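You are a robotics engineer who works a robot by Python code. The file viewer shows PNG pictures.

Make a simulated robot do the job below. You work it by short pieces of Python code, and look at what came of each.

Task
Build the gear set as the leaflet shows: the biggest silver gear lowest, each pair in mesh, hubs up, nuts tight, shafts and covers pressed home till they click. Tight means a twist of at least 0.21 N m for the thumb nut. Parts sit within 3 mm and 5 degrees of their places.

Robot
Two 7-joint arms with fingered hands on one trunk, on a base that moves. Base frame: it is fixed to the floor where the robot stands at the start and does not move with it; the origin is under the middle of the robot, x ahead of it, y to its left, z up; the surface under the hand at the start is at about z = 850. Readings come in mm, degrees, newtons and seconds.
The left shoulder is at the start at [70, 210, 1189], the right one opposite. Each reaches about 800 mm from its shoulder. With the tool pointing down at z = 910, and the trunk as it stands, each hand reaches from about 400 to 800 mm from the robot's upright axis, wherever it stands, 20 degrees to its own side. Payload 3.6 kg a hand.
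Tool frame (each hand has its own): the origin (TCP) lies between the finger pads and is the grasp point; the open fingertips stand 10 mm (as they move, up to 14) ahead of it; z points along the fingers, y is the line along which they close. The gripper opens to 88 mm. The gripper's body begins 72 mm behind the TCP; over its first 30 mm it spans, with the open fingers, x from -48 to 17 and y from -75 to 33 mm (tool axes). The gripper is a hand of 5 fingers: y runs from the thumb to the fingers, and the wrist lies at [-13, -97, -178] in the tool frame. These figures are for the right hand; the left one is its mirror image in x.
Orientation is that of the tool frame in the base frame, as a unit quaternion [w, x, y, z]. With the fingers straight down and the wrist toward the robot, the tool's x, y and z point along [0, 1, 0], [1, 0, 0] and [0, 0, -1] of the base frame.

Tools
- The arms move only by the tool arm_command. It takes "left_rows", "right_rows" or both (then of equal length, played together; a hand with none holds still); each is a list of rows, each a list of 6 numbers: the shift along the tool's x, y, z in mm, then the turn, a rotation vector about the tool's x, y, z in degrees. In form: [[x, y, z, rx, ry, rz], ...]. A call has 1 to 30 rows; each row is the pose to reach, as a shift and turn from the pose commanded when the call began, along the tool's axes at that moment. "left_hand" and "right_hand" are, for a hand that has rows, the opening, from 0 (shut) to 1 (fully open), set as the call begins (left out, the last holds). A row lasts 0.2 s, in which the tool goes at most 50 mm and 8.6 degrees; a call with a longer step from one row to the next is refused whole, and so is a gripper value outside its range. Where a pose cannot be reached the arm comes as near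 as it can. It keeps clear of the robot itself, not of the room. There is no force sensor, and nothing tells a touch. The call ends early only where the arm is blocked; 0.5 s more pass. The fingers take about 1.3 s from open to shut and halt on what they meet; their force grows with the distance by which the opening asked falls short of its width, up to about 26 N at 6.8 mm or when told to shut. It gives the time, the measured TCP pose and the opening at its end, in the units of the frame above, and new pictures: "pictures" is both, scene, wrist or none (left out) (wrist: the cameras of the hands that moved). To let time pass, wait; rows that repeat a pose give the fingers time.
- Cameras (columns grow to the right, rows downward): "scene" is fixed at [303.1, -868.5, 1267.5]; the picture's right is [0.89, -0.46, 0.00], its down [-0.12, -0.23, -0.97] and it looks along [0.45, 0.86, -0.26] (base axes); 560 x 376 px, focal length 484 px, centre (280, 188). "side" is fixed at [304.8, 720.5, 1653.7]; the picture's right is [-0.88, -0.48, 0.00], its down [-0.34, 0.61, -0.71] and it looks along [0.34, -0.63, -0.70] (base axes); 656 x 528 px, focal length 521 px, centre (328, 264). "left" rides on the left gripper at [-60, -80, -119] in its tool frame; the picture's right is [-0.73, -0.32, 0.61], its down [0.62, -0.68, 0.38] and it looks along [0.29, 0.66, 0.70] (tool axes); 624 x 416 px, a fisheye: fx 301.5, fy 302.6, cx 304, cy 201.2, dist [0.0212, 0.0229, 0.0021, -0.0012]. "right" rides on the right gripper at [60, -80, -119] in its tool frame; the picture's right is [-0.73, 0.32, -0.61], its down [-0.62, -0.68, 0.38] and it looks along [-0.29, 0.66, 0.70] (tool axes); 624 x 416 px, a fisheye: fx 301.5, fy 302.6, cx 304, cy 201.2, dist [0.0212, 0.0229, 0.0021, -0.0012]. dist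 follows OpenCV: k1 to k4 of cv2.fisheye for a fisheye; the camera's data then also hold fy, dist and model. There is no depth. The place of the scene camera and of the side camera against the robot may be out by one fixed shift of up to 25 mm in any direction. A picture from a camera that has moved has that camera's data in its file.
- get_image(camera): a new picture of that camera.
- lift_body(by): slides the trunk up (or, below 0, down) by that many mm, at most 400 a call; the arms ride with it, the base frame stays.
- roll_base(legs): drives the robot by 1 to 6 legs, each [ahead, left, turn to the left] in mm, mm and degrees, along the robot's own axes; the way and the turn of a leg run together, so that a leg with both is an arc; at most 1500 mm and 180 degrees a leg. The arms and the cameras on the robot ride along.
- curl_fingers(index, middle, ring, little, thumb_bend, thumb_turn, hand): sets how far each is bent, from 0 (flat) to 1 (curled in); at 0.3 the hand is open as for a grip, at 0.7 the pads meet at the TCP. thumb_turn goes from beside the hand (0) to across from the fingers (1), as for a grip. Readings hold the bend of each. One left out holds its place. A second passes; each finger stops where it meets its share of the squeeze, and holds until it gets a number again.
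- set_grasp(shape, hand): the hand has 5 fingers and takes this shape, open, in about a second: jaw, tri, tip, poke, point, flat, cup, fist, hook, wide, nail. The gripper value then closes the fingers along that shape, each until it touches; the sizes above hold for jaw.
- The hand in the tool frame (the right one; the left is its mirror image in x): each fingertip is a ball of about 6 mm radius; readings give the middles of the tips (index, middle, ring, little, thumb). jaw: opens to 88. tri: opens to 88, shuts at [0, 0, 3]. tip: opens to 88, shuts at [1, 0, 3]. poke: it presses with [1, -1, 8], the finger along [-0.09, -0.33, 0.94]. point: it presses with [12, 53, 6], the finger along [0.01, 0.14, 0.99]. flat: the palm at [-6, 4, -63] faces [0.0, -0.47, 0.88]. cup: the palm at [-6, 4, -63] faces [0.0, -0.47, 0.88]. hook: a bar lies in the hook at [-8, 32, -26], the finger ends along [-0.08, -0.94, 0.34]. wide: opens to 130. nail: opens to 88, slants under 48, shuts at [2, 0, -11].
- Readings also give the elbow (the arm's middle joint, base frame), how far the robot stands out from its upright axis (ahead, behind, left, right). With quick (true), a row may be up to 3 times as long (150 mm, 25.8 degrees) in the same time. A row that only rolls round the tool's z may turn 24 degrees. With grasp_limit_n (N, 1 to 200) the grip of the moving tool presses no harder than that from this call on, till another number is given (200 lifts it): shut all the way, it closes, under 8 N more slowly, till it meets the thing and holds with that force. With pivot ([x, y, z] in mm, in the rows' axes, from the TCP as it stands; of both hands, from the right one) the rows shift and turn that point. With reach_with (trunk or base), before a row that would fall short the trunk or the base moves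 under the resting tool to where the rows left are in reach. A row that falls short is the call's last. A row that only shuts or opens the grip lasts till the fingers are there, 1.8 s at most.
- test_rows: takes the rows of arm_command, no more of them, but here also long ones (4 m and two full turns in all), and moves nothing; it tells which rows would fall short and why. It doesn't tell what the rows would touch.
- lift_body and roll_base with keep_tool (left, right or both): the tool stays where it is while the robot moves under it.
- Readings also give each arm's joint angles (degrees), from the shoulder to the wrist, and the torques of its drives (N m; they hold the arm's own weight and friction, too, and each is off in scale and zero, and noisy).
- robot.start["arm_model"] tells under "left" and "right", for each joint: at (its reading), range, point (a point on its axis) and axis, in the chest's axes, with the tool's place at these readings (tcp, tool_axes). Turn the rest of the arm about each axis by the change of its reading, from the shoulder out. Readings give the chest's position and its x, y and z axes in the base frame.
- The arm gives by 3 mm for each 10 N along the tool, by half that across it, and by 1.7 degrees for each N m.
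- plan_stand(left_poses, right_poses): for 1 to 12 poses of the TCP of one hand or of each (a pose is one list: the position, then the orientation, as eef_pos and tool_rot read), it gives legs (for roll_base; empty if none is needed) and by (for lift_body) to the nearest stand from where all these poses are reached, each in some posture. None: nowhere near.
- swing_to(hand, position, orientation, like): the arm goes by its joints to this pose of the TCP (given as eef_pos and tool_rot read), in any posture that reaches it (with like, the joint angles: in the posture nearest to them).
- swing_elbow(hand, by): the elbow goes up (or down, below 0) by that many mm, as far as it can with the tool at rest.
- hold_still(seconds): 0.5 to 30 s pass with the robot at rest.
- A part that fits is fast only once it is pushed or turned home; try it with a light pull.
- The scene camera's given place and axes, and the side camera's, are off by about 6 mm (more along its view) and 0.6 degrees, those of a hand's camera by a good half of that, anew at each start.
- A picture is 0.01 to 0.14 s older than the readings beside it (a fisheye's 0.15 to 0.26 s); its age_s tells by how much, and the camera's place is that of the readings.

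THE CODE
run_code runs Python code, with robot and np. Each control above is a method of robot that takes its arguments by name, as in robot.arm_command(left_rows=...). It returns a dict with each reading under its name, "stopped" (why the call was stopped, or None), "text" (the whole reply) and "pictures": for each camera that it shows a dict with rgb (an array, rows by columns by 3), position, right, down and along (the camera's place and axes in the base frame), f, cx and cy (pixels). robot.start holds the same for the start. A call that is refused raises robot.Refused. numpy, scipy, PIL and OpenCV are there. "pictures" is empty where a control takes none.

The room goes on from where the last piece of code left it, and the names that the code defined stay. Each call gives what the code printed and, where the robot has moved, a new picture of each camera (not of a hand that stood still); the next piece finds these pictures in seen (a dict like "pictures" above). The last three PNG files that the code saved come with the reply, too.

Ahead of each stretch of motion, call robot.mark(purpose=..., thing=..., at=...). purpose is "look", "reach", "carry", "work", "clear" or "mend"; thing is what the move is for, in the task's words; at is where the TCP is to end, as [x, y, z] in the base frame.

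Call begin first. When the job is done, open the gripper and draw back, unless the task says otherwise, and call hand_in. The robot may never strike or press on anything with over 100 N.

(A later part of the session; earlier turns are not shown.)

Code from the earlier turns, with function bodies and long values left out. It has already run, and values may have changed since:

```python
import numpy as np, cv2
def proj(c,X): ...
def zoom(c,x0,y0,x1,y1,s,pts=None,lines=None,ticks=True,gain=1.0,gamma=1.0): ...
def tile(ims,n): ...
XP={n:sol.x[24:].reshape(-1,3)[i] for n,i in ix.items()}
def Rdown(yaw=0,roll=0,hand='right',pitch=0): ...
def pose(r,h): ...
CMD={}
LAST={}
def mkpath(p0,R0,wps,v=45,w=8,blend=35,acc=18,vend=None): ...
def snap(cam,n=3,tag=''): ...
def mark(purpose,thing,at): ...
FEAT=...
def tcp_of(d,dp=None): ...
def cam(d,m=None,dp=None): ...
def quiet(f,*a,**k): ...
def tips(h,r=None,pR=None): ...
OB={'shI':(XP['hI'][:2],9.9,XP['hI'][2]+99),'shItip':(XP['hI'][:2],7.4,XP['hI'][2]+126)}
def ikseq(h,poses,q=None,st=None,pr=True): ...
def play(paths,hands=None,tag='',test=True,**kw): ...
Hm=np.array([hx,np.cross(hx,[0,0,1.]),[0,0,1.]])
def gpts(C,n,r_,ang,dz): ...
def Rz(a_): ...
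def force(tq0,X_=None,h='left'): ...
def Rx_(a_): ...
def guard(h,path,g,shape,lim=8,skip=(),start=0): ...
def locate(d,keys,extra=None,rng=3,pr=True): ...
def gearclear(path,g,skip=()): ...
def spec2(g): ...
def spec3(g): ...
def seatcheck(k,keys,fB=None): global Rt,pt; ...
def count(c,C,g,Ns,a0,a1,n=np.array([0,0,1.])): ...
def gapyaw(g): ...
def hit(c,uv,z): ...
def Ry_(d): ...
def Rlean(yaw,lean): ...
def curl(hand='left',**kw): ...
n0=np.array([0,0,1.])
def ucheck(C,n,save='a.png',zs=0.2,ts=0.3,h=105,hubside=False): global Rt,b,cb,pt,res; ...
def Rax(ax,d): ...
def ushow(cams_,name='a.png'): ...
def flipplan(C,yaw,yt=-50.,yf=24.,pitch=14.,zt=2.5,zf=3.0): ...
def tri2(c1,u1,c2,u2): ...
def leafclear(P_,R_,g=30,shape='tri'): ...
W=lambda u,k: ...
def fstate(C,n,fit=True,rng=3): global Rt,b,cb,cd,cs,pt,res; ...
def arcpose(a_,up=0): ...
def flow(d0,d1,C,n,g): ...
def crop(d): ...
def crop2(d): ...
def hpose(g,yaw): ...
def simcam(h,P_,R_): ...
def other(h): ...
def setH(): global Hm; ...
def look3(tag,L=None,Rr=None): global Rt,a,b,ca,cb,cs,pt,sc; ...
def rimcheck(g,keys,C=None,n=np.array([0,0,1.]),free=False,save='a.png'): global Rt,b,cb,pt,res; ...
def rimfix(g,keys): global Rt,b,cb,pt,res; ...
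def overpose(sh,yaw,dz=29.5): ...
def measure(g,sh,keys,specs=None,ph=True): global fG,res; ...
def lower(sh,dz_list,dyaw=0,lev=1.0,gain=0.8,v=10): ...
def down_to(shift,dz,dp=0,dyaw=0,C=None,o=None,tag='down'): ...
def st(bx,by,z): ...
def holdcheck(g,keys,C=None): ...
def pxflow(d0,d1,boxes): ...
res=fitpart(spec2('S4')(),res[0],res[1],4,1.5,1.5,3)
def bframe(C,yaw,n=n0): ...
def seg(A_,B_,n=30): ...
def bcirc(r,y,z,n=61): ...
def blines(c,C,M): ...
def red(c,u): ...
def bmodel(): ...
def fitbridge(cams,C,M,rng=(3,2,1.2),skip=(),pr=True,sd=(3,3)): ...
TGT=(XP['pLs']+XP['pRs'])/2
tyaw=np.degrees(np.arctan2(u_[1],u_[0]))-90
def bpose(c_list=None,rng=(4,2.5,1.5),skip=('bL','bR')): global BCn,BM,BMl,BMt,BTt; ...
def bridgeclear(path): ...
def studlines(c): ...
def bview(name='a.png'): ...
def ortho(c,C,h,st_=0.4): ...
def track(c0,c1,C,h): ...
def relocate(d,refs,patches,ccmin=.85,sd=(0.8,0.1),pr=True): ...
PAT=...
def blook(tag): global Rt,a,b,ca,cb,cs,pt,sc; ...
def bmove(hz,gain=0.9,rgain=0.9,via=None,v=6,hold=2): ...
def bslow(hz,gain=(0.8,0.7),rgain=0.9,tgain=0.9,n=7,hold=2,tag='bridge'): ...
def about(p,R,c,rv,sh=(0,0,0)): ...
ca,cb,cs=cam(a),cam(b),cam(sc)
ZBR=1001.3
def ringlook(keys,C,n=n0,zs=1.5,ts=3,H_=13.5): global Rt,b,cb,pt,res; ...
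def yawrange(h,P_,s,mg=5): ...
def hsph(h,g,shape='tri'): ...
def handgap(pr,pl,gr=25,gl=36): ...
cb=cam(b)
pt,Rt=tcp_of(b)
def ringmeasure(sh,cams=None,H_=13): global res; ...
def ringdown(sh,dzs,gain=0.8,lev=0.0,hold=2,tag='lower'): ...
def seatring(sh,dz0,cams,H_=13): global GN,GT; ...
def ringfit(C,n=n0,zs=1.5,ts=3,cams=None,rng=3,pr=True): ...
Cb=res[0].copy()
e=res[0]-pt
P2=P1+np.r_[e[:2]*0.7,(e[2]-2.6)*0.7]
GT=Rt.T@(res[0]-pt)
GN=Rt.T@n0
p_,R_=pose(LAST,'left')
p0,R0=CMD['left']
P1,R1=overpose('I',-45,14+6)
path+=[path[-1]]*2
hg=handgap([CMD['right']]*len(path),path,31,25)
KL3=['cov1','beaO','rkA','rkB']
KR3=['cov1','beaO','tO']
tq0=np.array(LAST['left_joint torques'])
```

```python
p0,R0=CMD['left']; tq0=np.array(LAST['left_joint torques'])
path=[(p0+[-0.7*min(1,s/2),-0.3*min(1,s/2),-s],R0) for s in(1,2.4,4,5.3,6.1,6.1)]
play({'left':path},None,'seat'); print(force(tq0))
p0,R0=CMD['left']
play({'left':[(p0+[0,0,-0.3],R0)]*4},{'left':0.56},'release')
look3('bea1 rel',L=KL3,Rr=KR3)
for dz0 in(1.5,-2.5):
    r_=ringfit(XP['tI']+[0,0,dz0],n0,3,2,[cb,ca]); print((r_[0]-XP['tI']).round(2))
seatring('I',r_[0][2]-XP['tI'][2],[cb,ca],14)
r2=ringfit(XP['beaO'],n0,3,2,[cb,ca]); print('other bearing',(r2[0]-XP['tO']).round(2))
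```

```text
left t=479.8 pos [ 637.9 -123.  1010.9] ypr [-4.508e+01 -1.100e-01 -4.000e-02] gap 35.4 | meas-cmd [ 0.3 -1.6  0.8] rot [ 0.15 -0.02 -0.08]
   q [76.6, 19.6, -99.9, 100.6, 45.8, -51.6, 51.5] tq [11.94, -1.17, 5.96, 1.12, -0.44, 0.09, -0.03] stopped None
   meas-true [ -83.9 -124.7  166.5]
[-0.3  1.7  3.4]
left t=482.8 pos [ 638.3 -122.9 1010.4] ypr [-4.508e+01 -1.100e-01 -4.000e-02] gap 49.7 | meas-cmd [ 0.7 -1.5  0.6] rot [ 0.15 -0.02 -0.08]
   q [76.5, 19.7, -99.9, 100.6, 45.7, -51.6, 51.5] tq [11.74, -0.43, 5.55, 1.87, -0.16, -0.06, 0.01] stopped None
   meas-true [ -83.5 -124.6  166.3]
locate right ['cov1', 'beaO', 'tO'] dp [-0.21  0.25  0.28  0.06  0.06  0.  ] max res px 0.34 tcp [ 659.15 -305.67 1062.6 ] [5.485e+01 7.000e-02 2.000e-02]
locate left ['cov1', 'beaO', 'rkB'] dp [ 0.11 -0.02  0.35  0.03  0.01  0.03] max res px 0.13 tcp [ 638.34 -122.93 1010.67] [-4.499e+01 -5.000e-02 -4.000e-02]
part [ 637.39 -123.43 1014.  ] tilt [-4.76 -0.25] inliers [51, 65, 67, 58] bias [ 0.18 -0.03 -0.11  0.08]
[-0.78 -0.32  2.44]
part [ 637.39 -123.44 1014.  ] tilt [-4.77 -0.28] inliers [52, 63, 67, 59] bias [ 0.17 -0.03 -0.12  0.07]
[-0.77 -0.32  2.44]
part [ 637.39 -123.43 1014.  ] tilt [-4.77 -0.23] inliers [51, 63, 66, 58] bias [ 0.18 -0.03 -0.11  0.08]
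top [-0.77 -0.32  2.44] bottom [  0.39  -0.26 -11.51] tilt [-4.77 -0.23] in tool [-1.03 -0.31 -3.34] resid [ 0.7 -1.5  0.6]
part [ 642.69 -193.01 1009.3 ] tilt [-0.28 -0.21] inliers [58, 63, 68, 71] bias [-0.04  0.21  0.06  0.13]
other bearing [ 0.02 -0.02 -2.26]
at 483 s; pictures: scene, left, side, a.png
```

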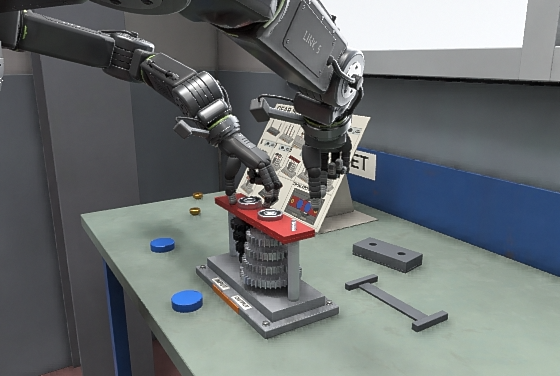

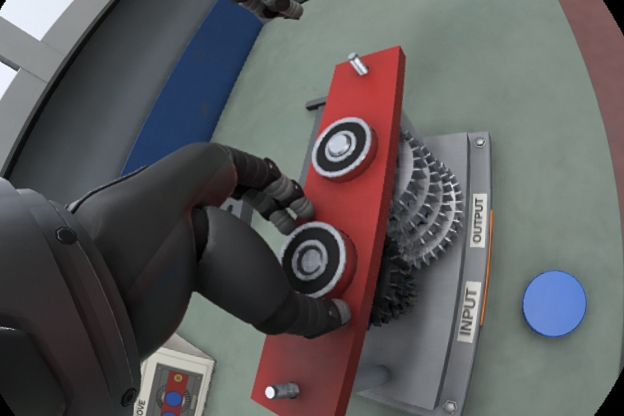

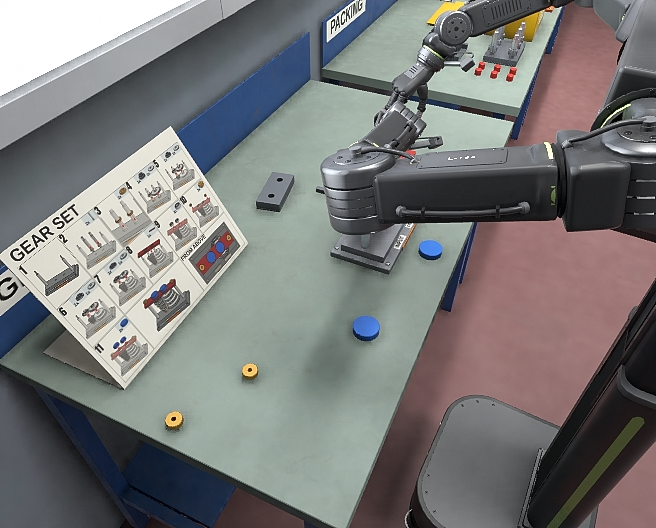

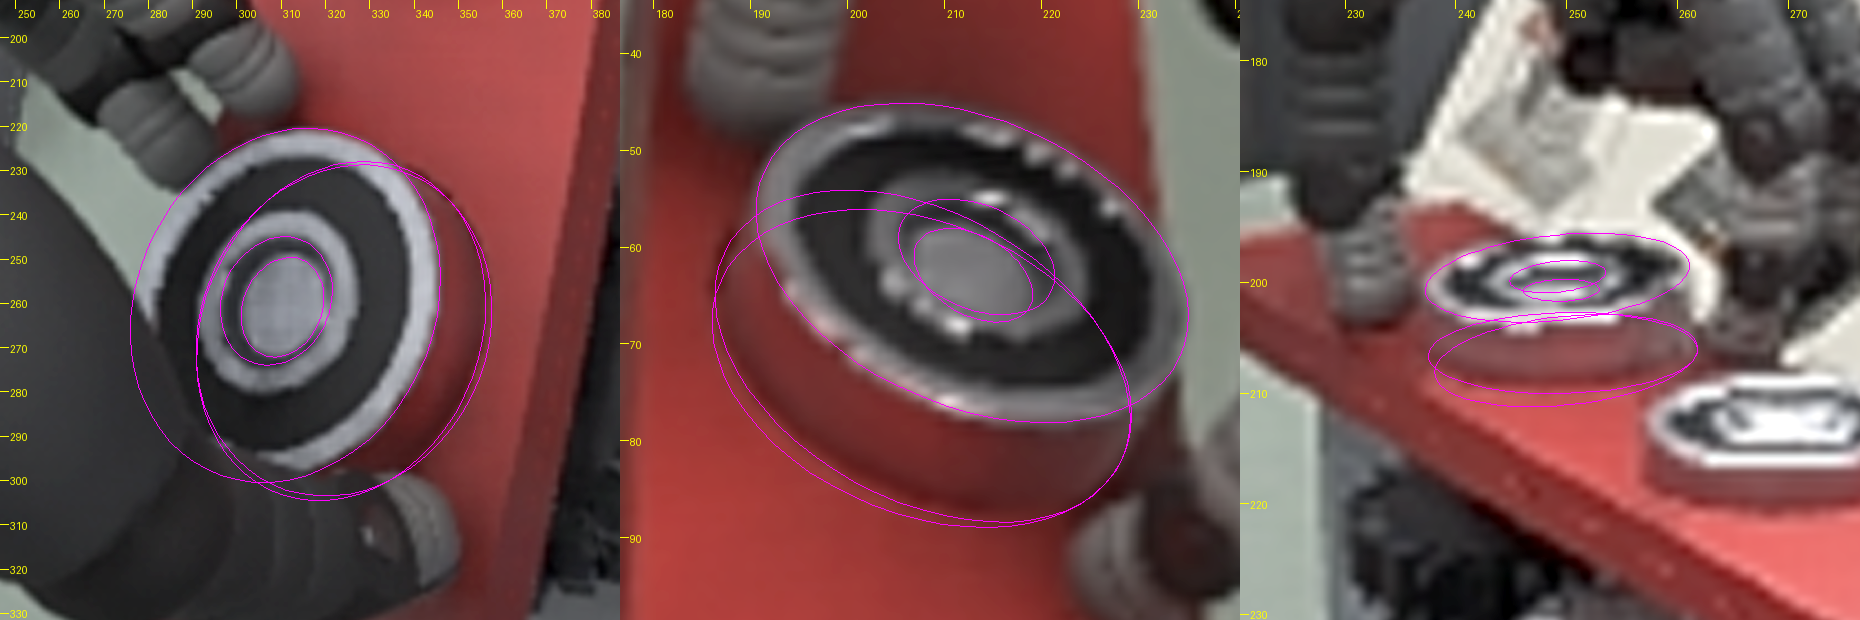

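```python
BCn,BM=fitbridge([cb,ca],np.r_[TGT[:2],ZBR],Rz(tyaw),skip=('bL','bR','hL','hR'))
print('recess I - shaft',(BCn+BM@[0,35,0]-XP['tI'])[:2].round(2),'O',(BCn+BM@[0,-35,0]-XP['tO'])[:2].round(2))
print((tips('left',pR=(pt,Rt))-np.r_[XP['tI'][:2],ZBR]).round(1)[[0,1,4]])
mark('mend','near bearing, hung on the rim of its recess',(pt+[2,0,-1]).tolist())
p0,R0=CMD['left']; tq0=np.array(LAST['left_joint torques'])
path=[(p0+[x,0.15*x,-z],R0) for x,z in((0,1.2),(0,2.2),(0.8,2.2),(1.8,2.2),(2.8,2.2),(2.8,2.2),(2.8,2.2))]
play({'left':path},None,'draw bridge'); print(force(tq0))
look3('bea1 nudge',L=KL3,Rr=KR3)
BCn,BM=fitbridge([cb,ca],np.r_[TGT[:2],ZBR],Rz(tyaw),skip=('bL','bR','hL','hR'))
print('recess I - shaft',(BCn+BM@[0,35,0]-XP['tI'])[:2].round(2),'O',(BCn+BM@[0,-35,0]-XP['tO'])[:2].round(2))
for dz0 in(1.5,-2.5):
    r_=ringfit(XP['tI']+[0,0,dz0],n0,3,2,[cb,ca]); print((r_[0]-XP['tI']).round(2))
seatring('I',r_[0][2]-XP['tI'][2],[cb,ca],14)
```

```text
bridge [ 640.06 -158.31 1001.34] yaw 3.92 tilt [-0.24 -0.01] {'lfar': (25, 0.04), 'lnear': (25, -0.06), 'lbot': (38, 0.47), 'lendL': (4, 0.19), 'lendR': (10, 0.01), 'rfar': (34, 0.01), 'rnear': (41, -0.24), 'rbot': (25, 0.02), 'rendL': (6, -0.38), 'rendR': (12, 0.07)}
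recess I - shaft [-0.5  -0.28] O [-0.22 -0.24]
[[ 17.2 -28.4   6.3]
 [ 27.5 -16.1   6.7]
 [-22.5  22.6   6.7]]
left t=484.9 pos [ 640.2 -122.3 1010.6] ypr [-44.97  -0.06  -0.15] gap 48.9 | meas-cmd [-0.2 -1.3  3. ] rot [ 0.05 -0.06  0.03]
   q [76.4, 19.5, -99.8, 99.9, 46.0, -51.1, 51.0] tq [9.79, 0.49, 3.33, 0.53, -0.21, -0.61, -0.03] stopped None
   meas-true [ -84.3 -124.5  168.8]
[-2.4  0.1  6.6]
locate right ['cov1', 'beaO', 'tO'] dp [-0.21 -0.    0.1   0.07  0.1  -0.01] max res px 0.25 tcp [ 658.55 -305.73 1062.63] [5.484e+01 4.000e-02 2.000e-02]
locate left ['cov1', 'beaO', 'rkB'] dp [-0.18 -0.12  0.4   0.05 -0.01  0.  ] max res px 0.2 tcp [ 639.43 -123.13 1010.39] [-4.498e+01 -3.000e-02 -1.000e-01]
bridge [ 640.11 -158.32 1001.25] yaw 3.97 tilt [-0.08 -0.07] {'lfar': (25, 0.12), 'lnear': (26, -0.06), 'lbot': (37, 0.44), 'lendL': (4, 0.12), 'lendR': (10, 0.03), 'rfar': (34, 0.13), 'rnear': (40, -0.11), 'rbot': (26, 0.01), 'rendL': (6, -0.35), 'rendR': (12, -0.0)}
recess I - shaft [-0.48 -0.29] O [-0.15 -0.24]
part [ 637.42 -123.5  1013.77] tilt [-4.57 -0.24] inliers [60, 64, 62, 63] bias [ 0.31  0.07 -0.08  0.11]
[-0.74 -0.38  2.2 ]
part [ 637.42 -123.5  1013.77] tilt [-4.57 -0.24] inliers [60, 64, 61, 63] bias [ 0.31  0.07 -0.08  0.11]
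[-0.75 -0.38  2.2 ]
part [ 637.42 -123.5  1013.77] tilt [-4.57 -0.28] inliers [60, 64, 61, 63] bias [ 0.31  0.07 -0.07  0.1 ]
top [-0.74 -0.38  2.2 ] bottom [  0.37  -0.31 -11.76] tilt [-4.57 -0.28] in tool [-1.68 -1.16 -3.38] resid [-0.2 -1.3  3. ]
at 485 s; pictures: scene, side, a.png
```

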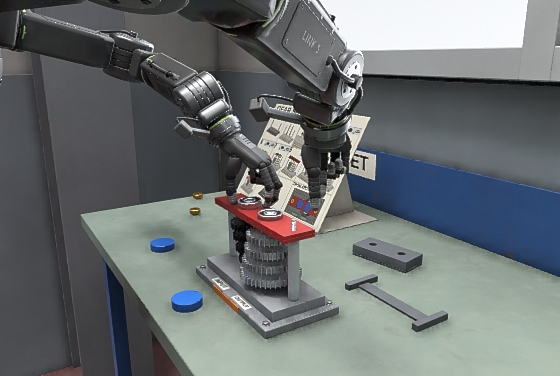

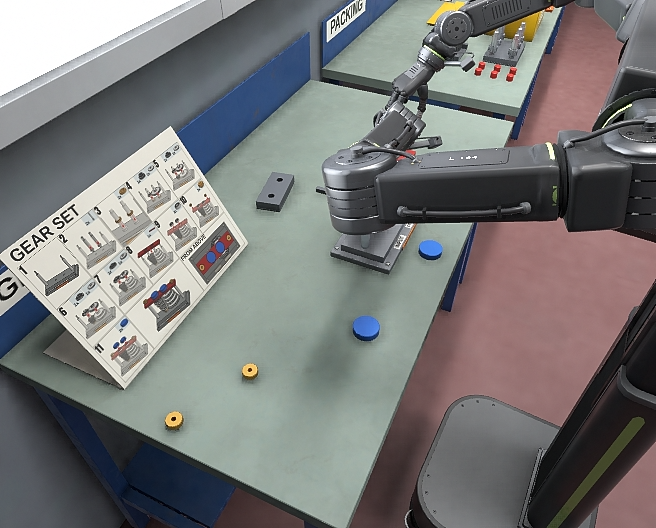

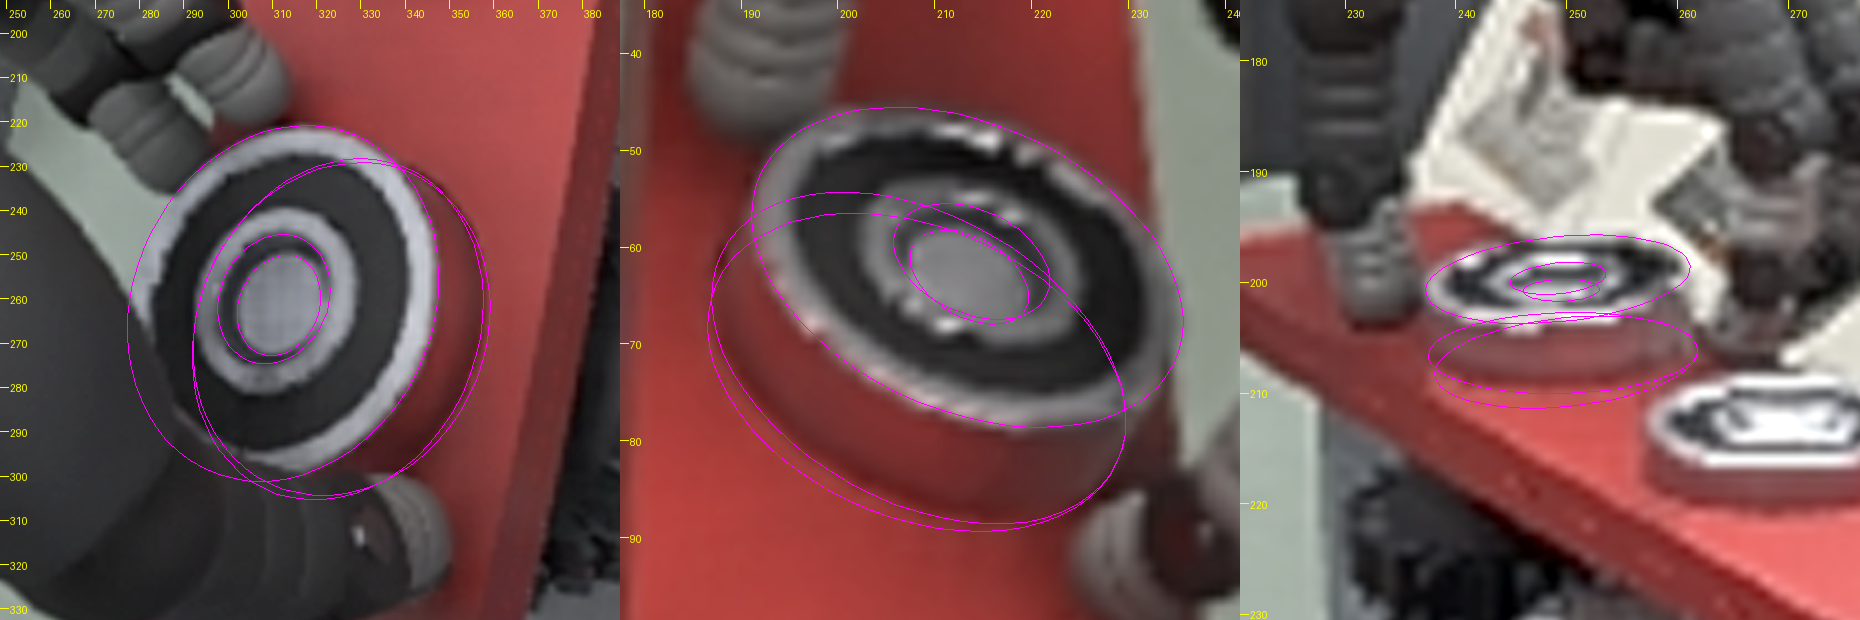

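```python
p0,R0=CMD['left']
path=[(p0+[x,0.1*x,0],R0) for x in(1,2,3,3.3,3.3,3.3)]
play({'left':path},None,'draw bridge'); print(force(tq0))
def beastate():
    global BCn,BM,r_
    look3('bea1 nudge',L=KL3,Rr=KR3)
    BCn,BM=quiet(fitbridge,[cb,ca],np.r_[TGT[:2],ZBR],Rz(tyaw),skip=('bL','bR','hL','hR'))
    print('recess I - shaft',(BCn+BM@[0,35,0]-XP['tI'])[:2].round(2),'O',(BCn+BM@[0,-35,0]-XP['tO'])[:2].round(2))
    print((tips('left',pR=(pt,Rt))-np.r_[XP['tI'][:2],ZBR]).round(1)[[0,1,4]])
    for dz0 in(1.5,-2.5):
        r_=ringfit(XP['tI']+[0,0,dz0],n0,3,2,[cb,ca]); print((r_[0]-XP['tI']).round(2))
    seatring('I',r_[0][2]-XP['tI'][2],[cb,ca],14)
beastate()
```

```text
left t=486.8 pos [ 643.7 -122.4 1010.3] ypr [-4.508e+01 -2.600e-01  2.000e-02] gap 50.3 | meas-cmd [ 0.  -1.8  2.7] rot [ 0.22  0.13 -0.08]
   q [76.5, 19.4, -99.8, 99.0, 46.9, -50.8, 50.1] tq [10.3, -0.02, 3.68, 0.46, -0.36, -0.41, -0.11] stopped None
   meas-true [ -84.1 -124.9  168.6]
[-3.2  1.2  6.3]
locate right ['cov1', 'beaO', 'tO'] dp [-0.29  0.07  0.15  0.07  0.11  0.  ] max res px 0.22 tcp [ 658.58 -305.56 1062.68] [5.485e+01 3.000e-02 2.000e-02]
locate left ['cov1', 'beaO', 'rkB'] dp [-0.07  0.35  0.    0.06 -0.12  0.15] max res px 0.35 tcp [ 642.96 -122.17 1010.5 ] [-44.93  -0.12   0.08]
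recess I - shaft [-0.37 -0.27] O [-0.1  -0.23]
[[ 21.6 -24.8   6.2]
 [ 35.1 -17.5   5. ]
 [-17.6  22.7   6.8]]
part [ 637.6  -123.56 1013.81] tilt [-4.26 -0.15] inliers [65, 63, 57, 65] bias [0.43 0.02 0.02 0.15]
[-0.57 -0.44  2.24]
part [ 637.59 -123.56 1013.81] tilt [-4.22 -0.16] inliers [65, 63, 56, 65] bias [0.45 0.01 0.02 0.14]
[-0.57 -0.44  2.24]
part [ 637.6  -123.56 1013.81] tilt [-4.21 -0.14] inliers [65, 62, 57, 65] bias [0.44 0.01 0.02 0.15]
top [-0.57 -0.44  2.25] bottom [  0.46  -0.41 -11.72] tilt [-4.21 -0.14] in tool [-4.77 -2.83 -3.31] resid [ 0.  -1.8  2.7]
at 487 s; pictures: scene, left, side, a.png
```

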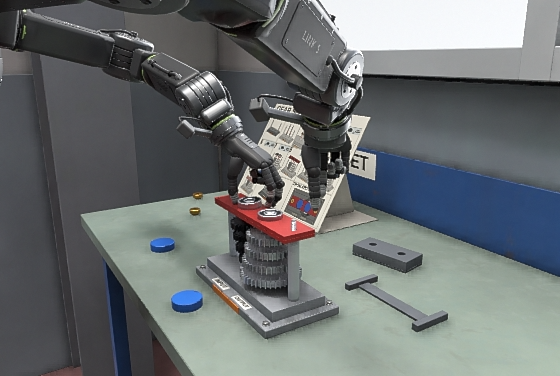

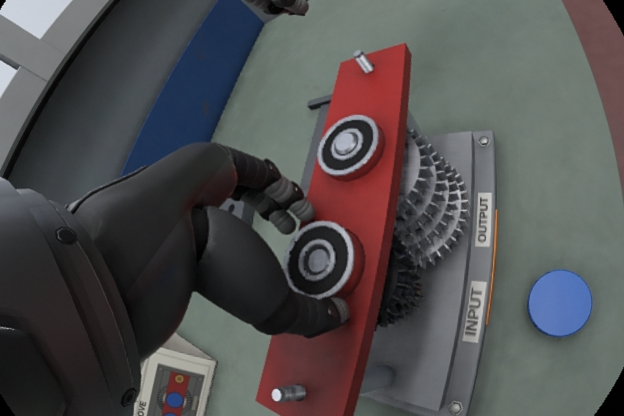

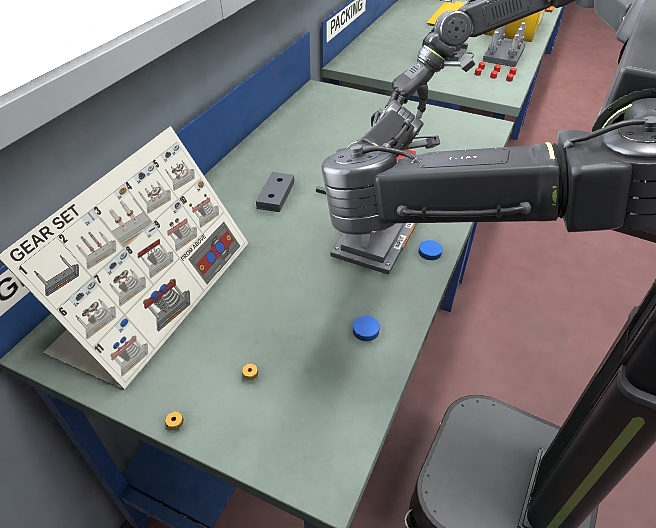

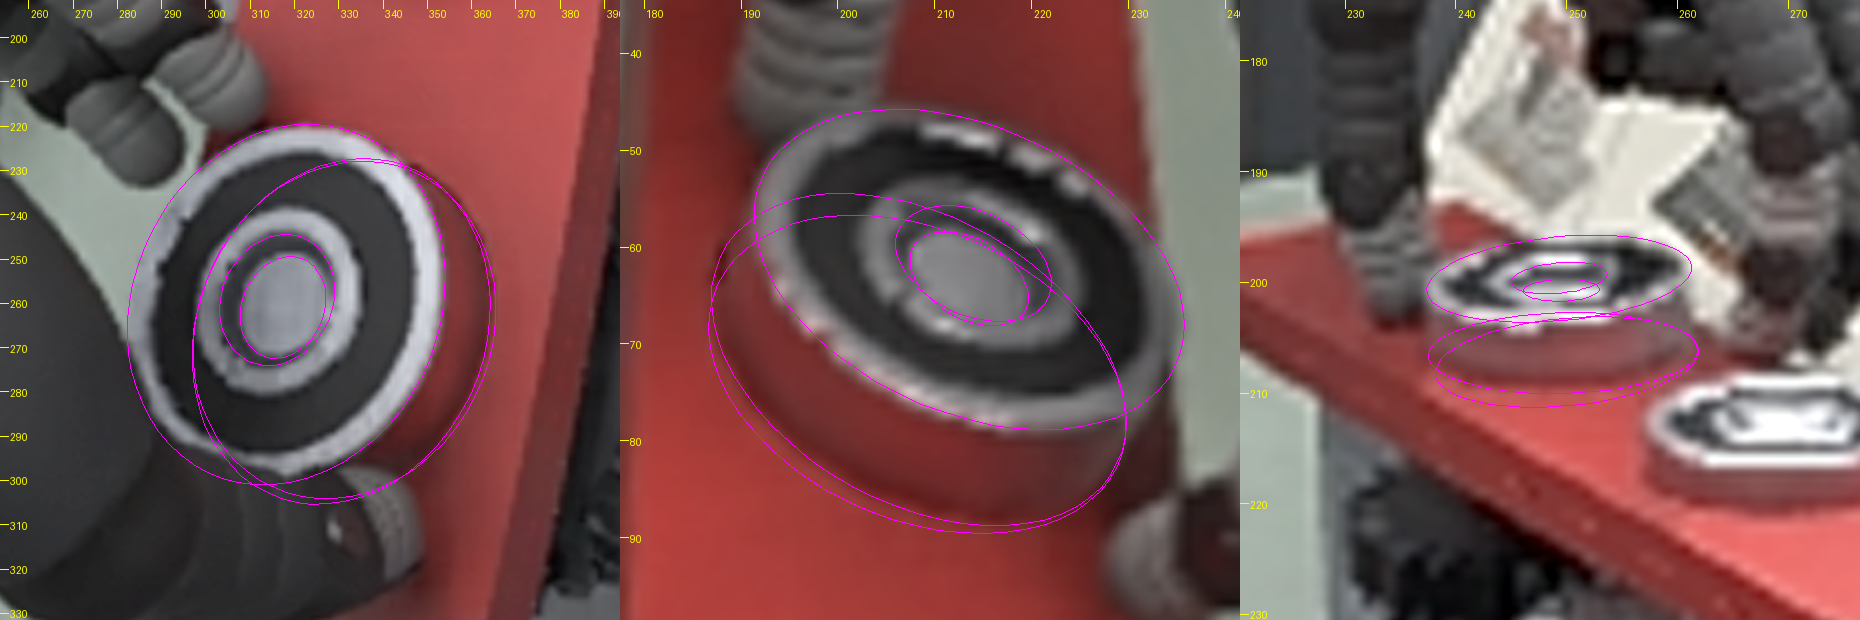

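```python
p0,R0=CMD['left']; off=p0-pt+np.array([0,0,2.6])   # 2.6 mm of the offset is the present pressure
C0=np.r_[XP['tI'][:2]+[-5.0,0],1013.5]+off
path=[(p0+[0,0,4],R0),(p0*0.5+C0*0.5+[0,0,3],R0),(C0,R0),(C0,R0)]
R1=R0@Rx_(-6.8); C1=C0+[0,0,-7.3]
path+=[(C0+[0,0,-2.5],R0@Rx_(-3.4)),(C1+[0,0,1],R1),(C1,R1),(C1,R1)]
T=C1-off+np.array([[-7,50,3],[7,50,3],[0,-50,2.]])@R1.T; print(((T-np.r_[XP['tI'][:2],ZBR])@Rz(tyaw)).round(1))
play({'left':path},{'left':1.0},'thumb down'); tq0=np.array(LAST['left_joint torques'])
beastate()
print(((tips('left',pR=(pt,Rt))-BCn)@BM).round(1)[[0,1,4]])
```

```text
[[ 22.7 -41.9   7.9]
 [ 33.3 -32.6   7.9]
 [-37.6  37.4  -3.1]]
left t=488.6 pos [ 633.4 -121.9 1007.5] ypr [-44.97   4.57  -5.05] gap 85.2 | meas-cmd [-0.5 -0.3  1.6] rot [-0.05  0.11 -0.01]
   q [71.8, 23.1, -98.6, 104.9, 33.3, -49.1, 56.9] tq [11.71, -0.65, 6.54, 2.61, -0.43, 0.3, 0.06] stopped None
   meas-true [ -84.5 -123.7  167.1]
locate right ['cov1', 'beaO'] dp [-0.39  0.36  0.18  0.09  0.07 -0.  ] max res px 0.19 tcp [ 659.05 -305.4  1062.46] [54.84 -0.    0.06]
locate left ['cov1', 'beaO'] dp [-0.08  0.71  0.1   0.09 -0.01 -0.1 ] max res px 0.24 tcp [ 632.74 -121.48 1006.54] [-45.07   4.6   -4.97]
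recess I - shaft [-0.7  -0.43] O [-0.42 -0.39]
[[ 24.8 -38.8   9.3]
 [ 35.  -28.5   7.6]
 [-41.1  37.   -1.8]]
part [ 637.63 -123.33 1013.47] tilt [-5.1  -0.59] inliers [42, 50, 58, 60] bias [ 0.19 -0.06  0.01  0.21]
[-0.54 -0.21  1.9 ]
part [ 637.63 -123.33 1013.47] tilt [-5.05 -0.59] inliers [42, 50, 58, 59] bias [ 0.2  -0.06  0.02  0.2 ]
[-0.53 -0.21  1.9 ]
part [ 637.63 -123.33 1013.47] tilt [-5.07 -0.64] inliers [42, 52, 58, 60] bias [ 0.21 -0.06  0.01  0.2 ]
top [-0.53 -0.21  1.91] bottom [  0.71  -0.05 -12.04] tilt [-5.07 -0.64] in tool [ 2.13  5.55 -6.33] resid [-0.5 -0.3  1.6]
[[ 22.9  -5.    8.9]
 [ 33.7   4.5   7.2]
 [-37.8  75.1  -1.8]]
at 489 s; pictures: scene, left, side, a.png
```

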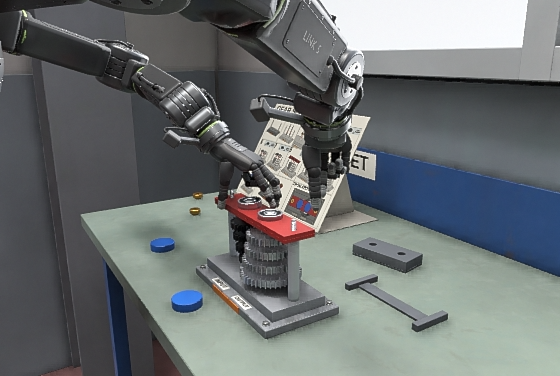

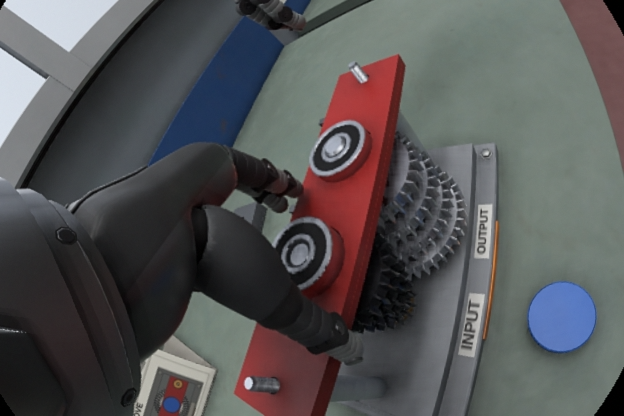

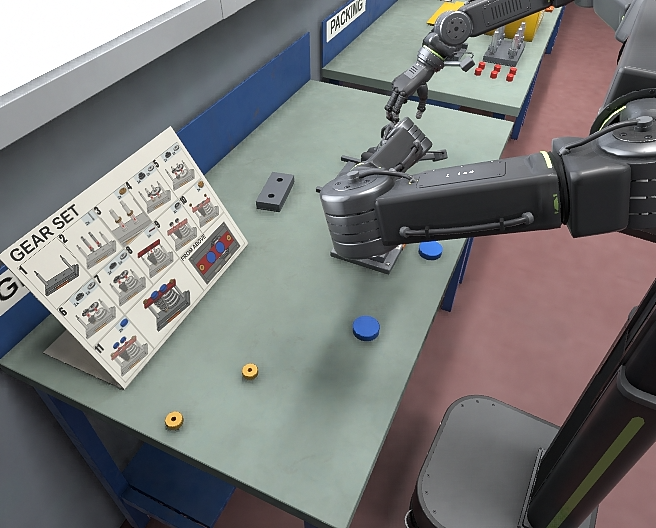

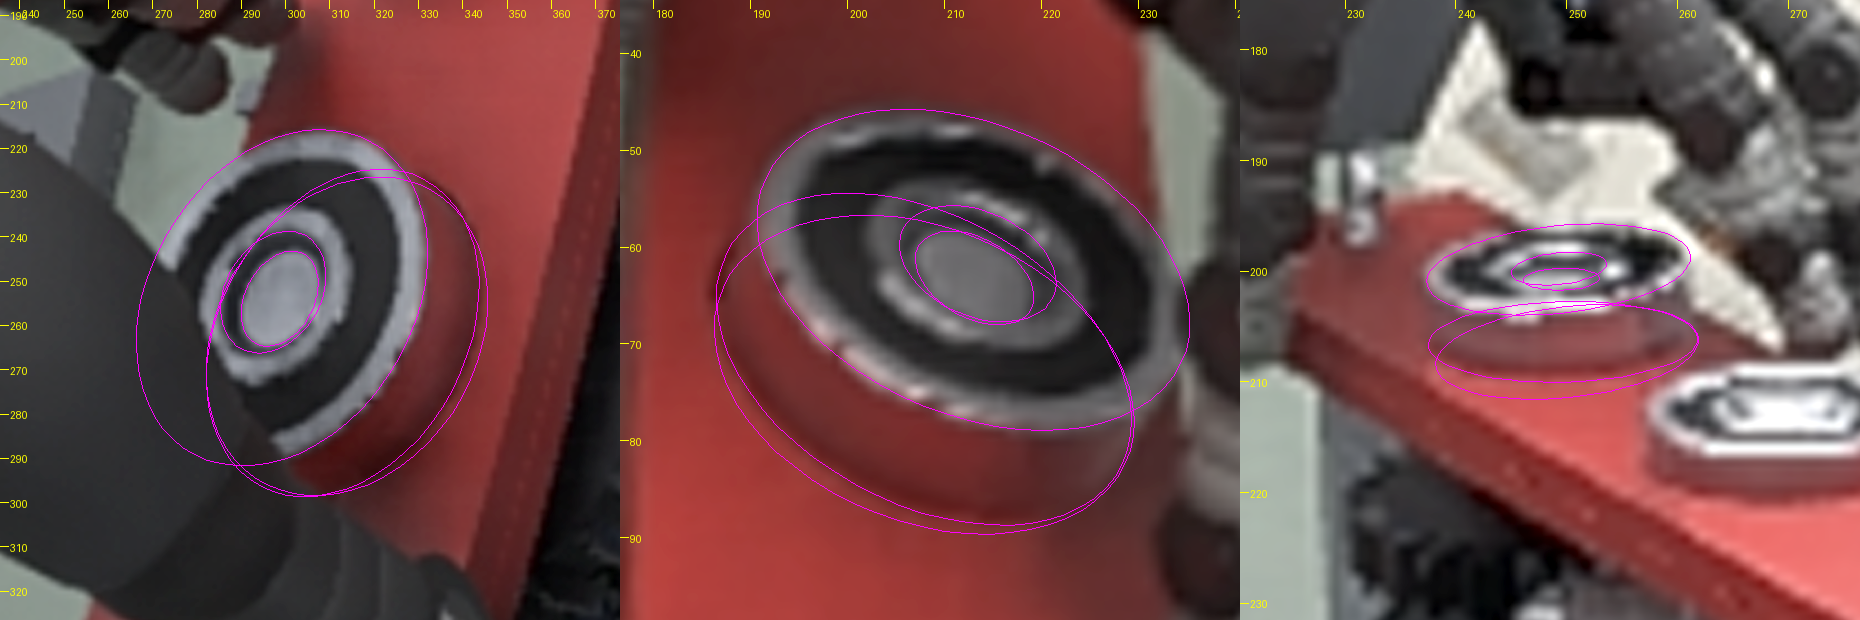

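```python
p0,R0=CMD['left']; ex=Rz(tyaw)[:,0]
path=[(p0+ex*x+[0,0,-min(1.0,x/3)],R0) for x in(1.5,3.3,4.8,6,6.8,6.8,6.8,6.8)]
play({'left':path},None,'push bridge'); print(force(tq0))
beastate()
print(((tips('left',pR=(pt,Rt))-BCn)@BM).round(1)[[0,1,4]])
```

```text
left t=490.7 pos [ 640.  -123.  1005.2] ypr [-44.86   4.62  -5.15] gap 86.0 | meas-cmd [-0.6 -1.9  0.3] rot [-0.16  0.07  0.09]
   q [72.8, 22.6, -99.5, 103.3, 34.2, -47.7, 57.0] tq [13.09, -0.32, 7.1, 1.31, -0.85, 0.03, -0.07] stopped None
   meas-true [ -84.7 -125.2  166.1]
[-3.  -0.2 -0.2]
locate right ['cov1', 'beaO', 'tO'] dp [-0.24  0.23  0.33  0.05  0.07  0.02] max res px 0.91 tcp [ 658.87 -305.4  1062.86] [5.487e+01 6.000e-02 1.000e-02]
locate left ['cov1', 'beaO'] dp [ 0.09  0.17 -0.05  0.03 -0.03 -0.04] max res px 0.07 tcp [ 639.58 -122.4  1004.64] [-44.89   4.68  -5.1 ]
recess I - shaft [ 0.85 -0.18] O [ 0.57 -0.18]
[[ 31.8 -39.6   7.5]
 [ 41.9 -29.3   5.8]
 [-35.   35.5  -3.6]]
part [ 638.04 -123.38 1009.69] tilt [-0.53 -0.72] inliers [45, 58, 57, 64] bias [ 0.13  0.04 -0.04  0.24]
[-0.12 -0.26 -1.88]
part [ 638.05 -123.38 1009.68] tilt [-0.55 -0.75] inliers [45, 58, 58, 65] bias [ 0.13  0.04 -0.04  0.22]
[-0.11 -0.27 -1.88]
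part [ 638.04 -123.38 1009.68] tilt [-0.54 -0.74] inliers [43, 58, 58, 65] bias [ 0.12  0.04 -0.05  0.23]
top [-0.12 -0.26 -1.88] bottom [ 1.000e-02 -8.000e-02 -1.588e+01] tilt [-0.54 -0.74] in tool [-1.8   0.21 -5.04] resid [-0.6 -1.9  0.3]
[[ 28.5  -6.2   7.4]
 [ 39.2   3.4   5.7]
 [-33.6  72.8  -3.2]]
at 491 s; pictures: scene, left, side, a.png
```

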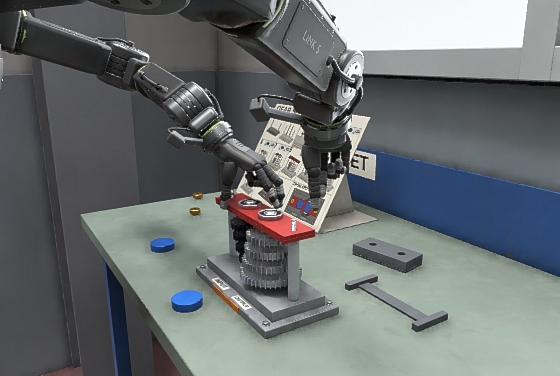

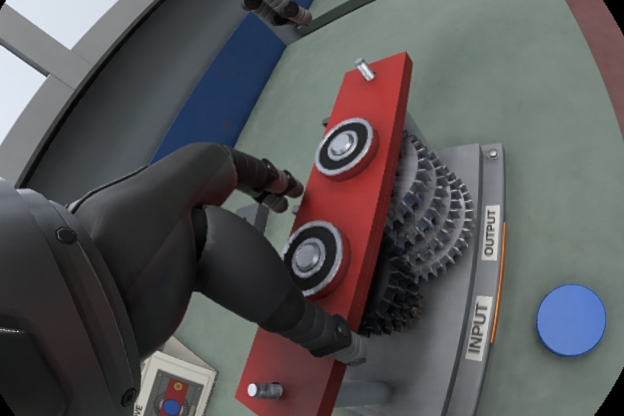

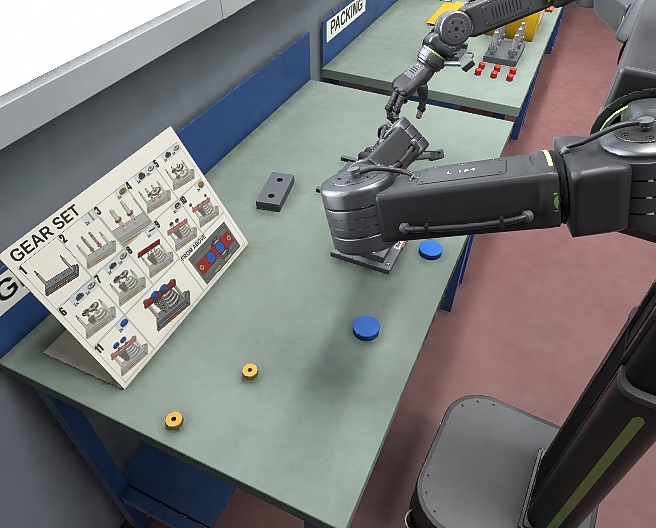

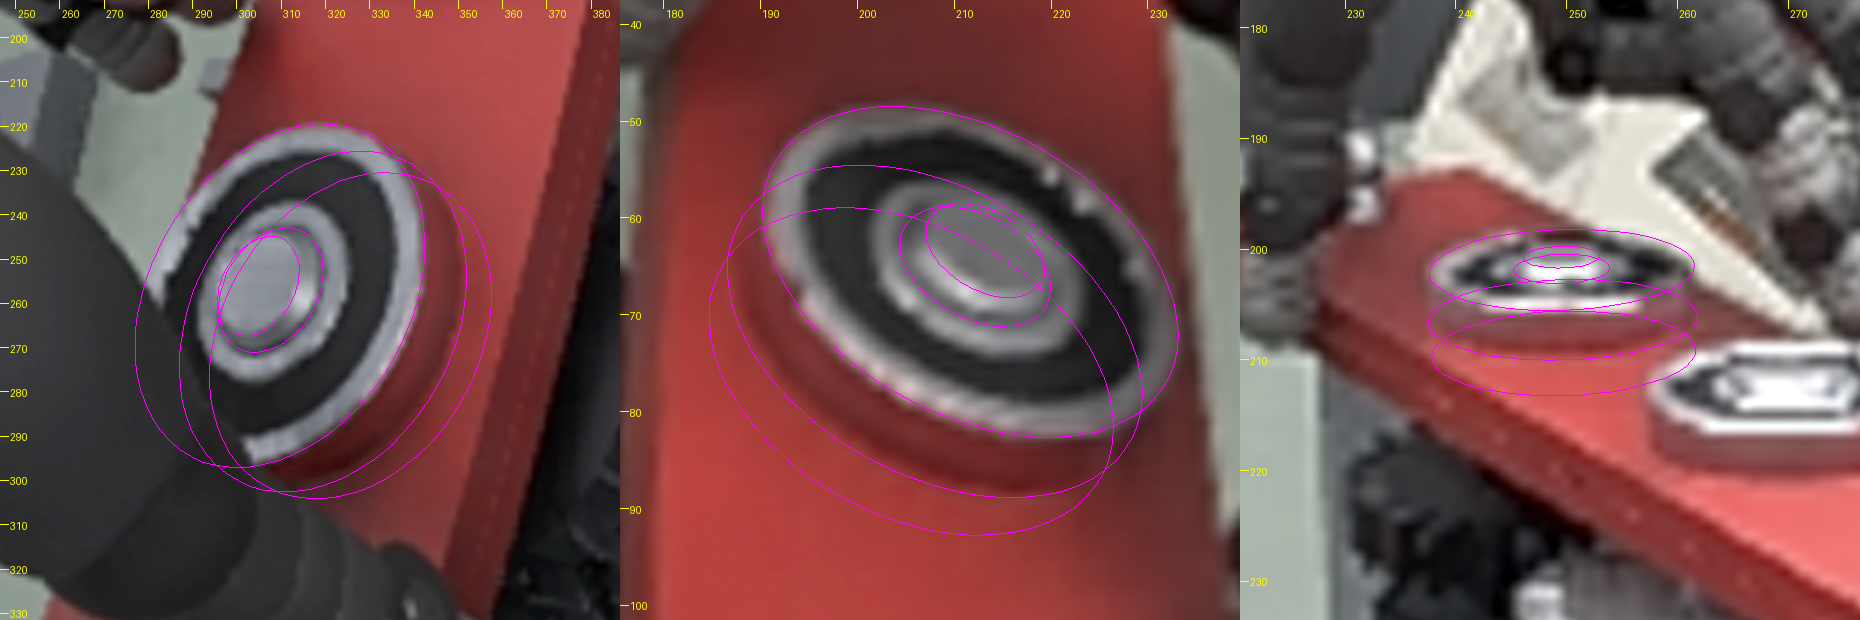

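```python
OB['beaI']=(XP['hI'][:2],21,1009.5)
p0,R0=CMD['left']
Rn=Rdown(-20); Pn=np.r_[XP['nut1'][:2],861.5]
mark('clear','near bearing',(p0+[-3,0,50]).tolist())
play({'left':[(p0+[-2.5,0,1.5],R0),(p0+[-3.5,0,8],R0),(p0+[-3.5,0,22],R0),(p0+[-3.5,0,40],R0),(p0+[-3,2,52],R0)]},None,'rise')
mark('reach','thumb nut 1',Pn.tolist())
p0,R0=CMD['left']
path=mkpath(p0,R0,[(np.array([660,20,1052.]),Rdown(-35)),(Pn+[0,-25,90],Rn),(Pn+[0,0,30],Rn)],v=46,acc=14,blend=60); path+=[path[-1]]
guard('left',path,50,'tri',lim=12); _=ikseq('left',[path[len(path)//2],path[-1]])
play({'left':path},{'left':0.5},'to nut1')
b=snap('left',4,'nut1'); locate(b,['cov2','nut2']); cb=cam(b); pt,Rt=tcp_of(b); setH()
a=snap('right',4,'nut1'); locate(a,KR3); ca=cam(a)
r_=ringfit(XP['tI']+[0,0,-2.3],n0,3,2,[ca]); print((r_[0]-XP['tI']).round(2))
r_=ringfit(XP['tO']+[0,0,-2.3],n0,3,2,[ca]); print((r_[0]-XP['tO']).round(2))
u=proj(cb,XP['nut1']-[0,0,6]); h=45; an=np.arange(0,361,6)
i1=zoom(cb,int(u[0])-h,int(u[1])-h,int(u[0])+h,int(u[1])+h,10,lines=[proj(cb,gpts(XP['nut1'],n0,r,an,dz)) for r,dz in((4,0),(14,0),(14,-16.3))]); i2=zoom(cb,int(u[0])-h,int(u[1])-h,int(u[0])+h,int(u[1])+h,10)
tile([i1,i2],2).save('a.png')
```

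```text
left t=492.2 pos [ 638.8 -120.6 1055.5] ypr [-44.98   4.68  -5.01] gap 79.9 | meas-cmd [ 1.2 -1.5 -1.4] rot [-0.01 -0.   -0.  ]
   q [78.0, 24.2, -96.6, 108.4, 40.8, -52.1, 55.3] tq [12.81, -0.44, 6.66, 2.14, -0.32, 0.21, 0.02] stopped None
   meas-true [ -85.6 -122.3  164.3]
clear [('table', np.float64(29.3), 13, [-0.0, -50.0, 3.0]), ('studL', np.float64(32.1), 1, [-0.0, -50.0, 3.0]), ('br8', np.float64(40.2), 0, [-0.0, -50.0, 3.0]), ('br7', np.float64(40.3), 0, [-0.0, -50.0, 3.0])]
    [ 669.  164. 1000.] [  77.   61. -103.  109.   52.  -38.   39.] err 0.0 margin 35.0 elbow [ 398.  413. 1285.] wrist [ 589.  219. 1178.]
    [678. 323. 892.] [  66.   63. -107.   81.   81.  -14.    4.] err 0.1 margin 40.0 elbow [ 373.  422. 1256.] wrist [ 591.  368. 1069.]
left t=496.9 pos [678.4 321.3 891.5] ypr [-19.95  -0.16   0.03] gap 44.0 | meas-cmd [ 0.4 -1.8  0. ] rot [0.03 0.16 0.05]
   q [69.2, 63.2, -111.5, 81.5, 78.4, -12.3, 8.4] tq [9.14, 2.38, 5.57, 0.81, -0.06, 0.33, 0.04] stopped None
   meas-true [ -83.6 -129.7  146.1]
locate left ['nut2'] dp [-0.12  0.65  0.56  0.06 -0.01  0.03] max res px 0.16 tcp [678.6  321.95 892.5 ] [-19.86  -0.14   0.14]
locate right ['cov1', 'beaO', 'tO'] dp [-0.78  0.44  0.05  0.05  0.04  0.02] max res px 0.32 tcp [ 659.3  -304.35 1062.57] [ 5.487e+01 -2.000e-02 -2.000e-02]
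part [ 638.32 -123.79 1009.64] tilt [-0.11  0.37] inliers [69, 68] bias [-0.07  0.27]
[ 0.16 -0.68 -1.92]
part [ 642.19 -194.52 1011.11] tilt [0.03 0.26] inliers [70, 71] bias [-0.01 -0.  ]
[-0.48 -1.53 -0.44]
at 497 s; pictures: scene, left, side, a.png
```

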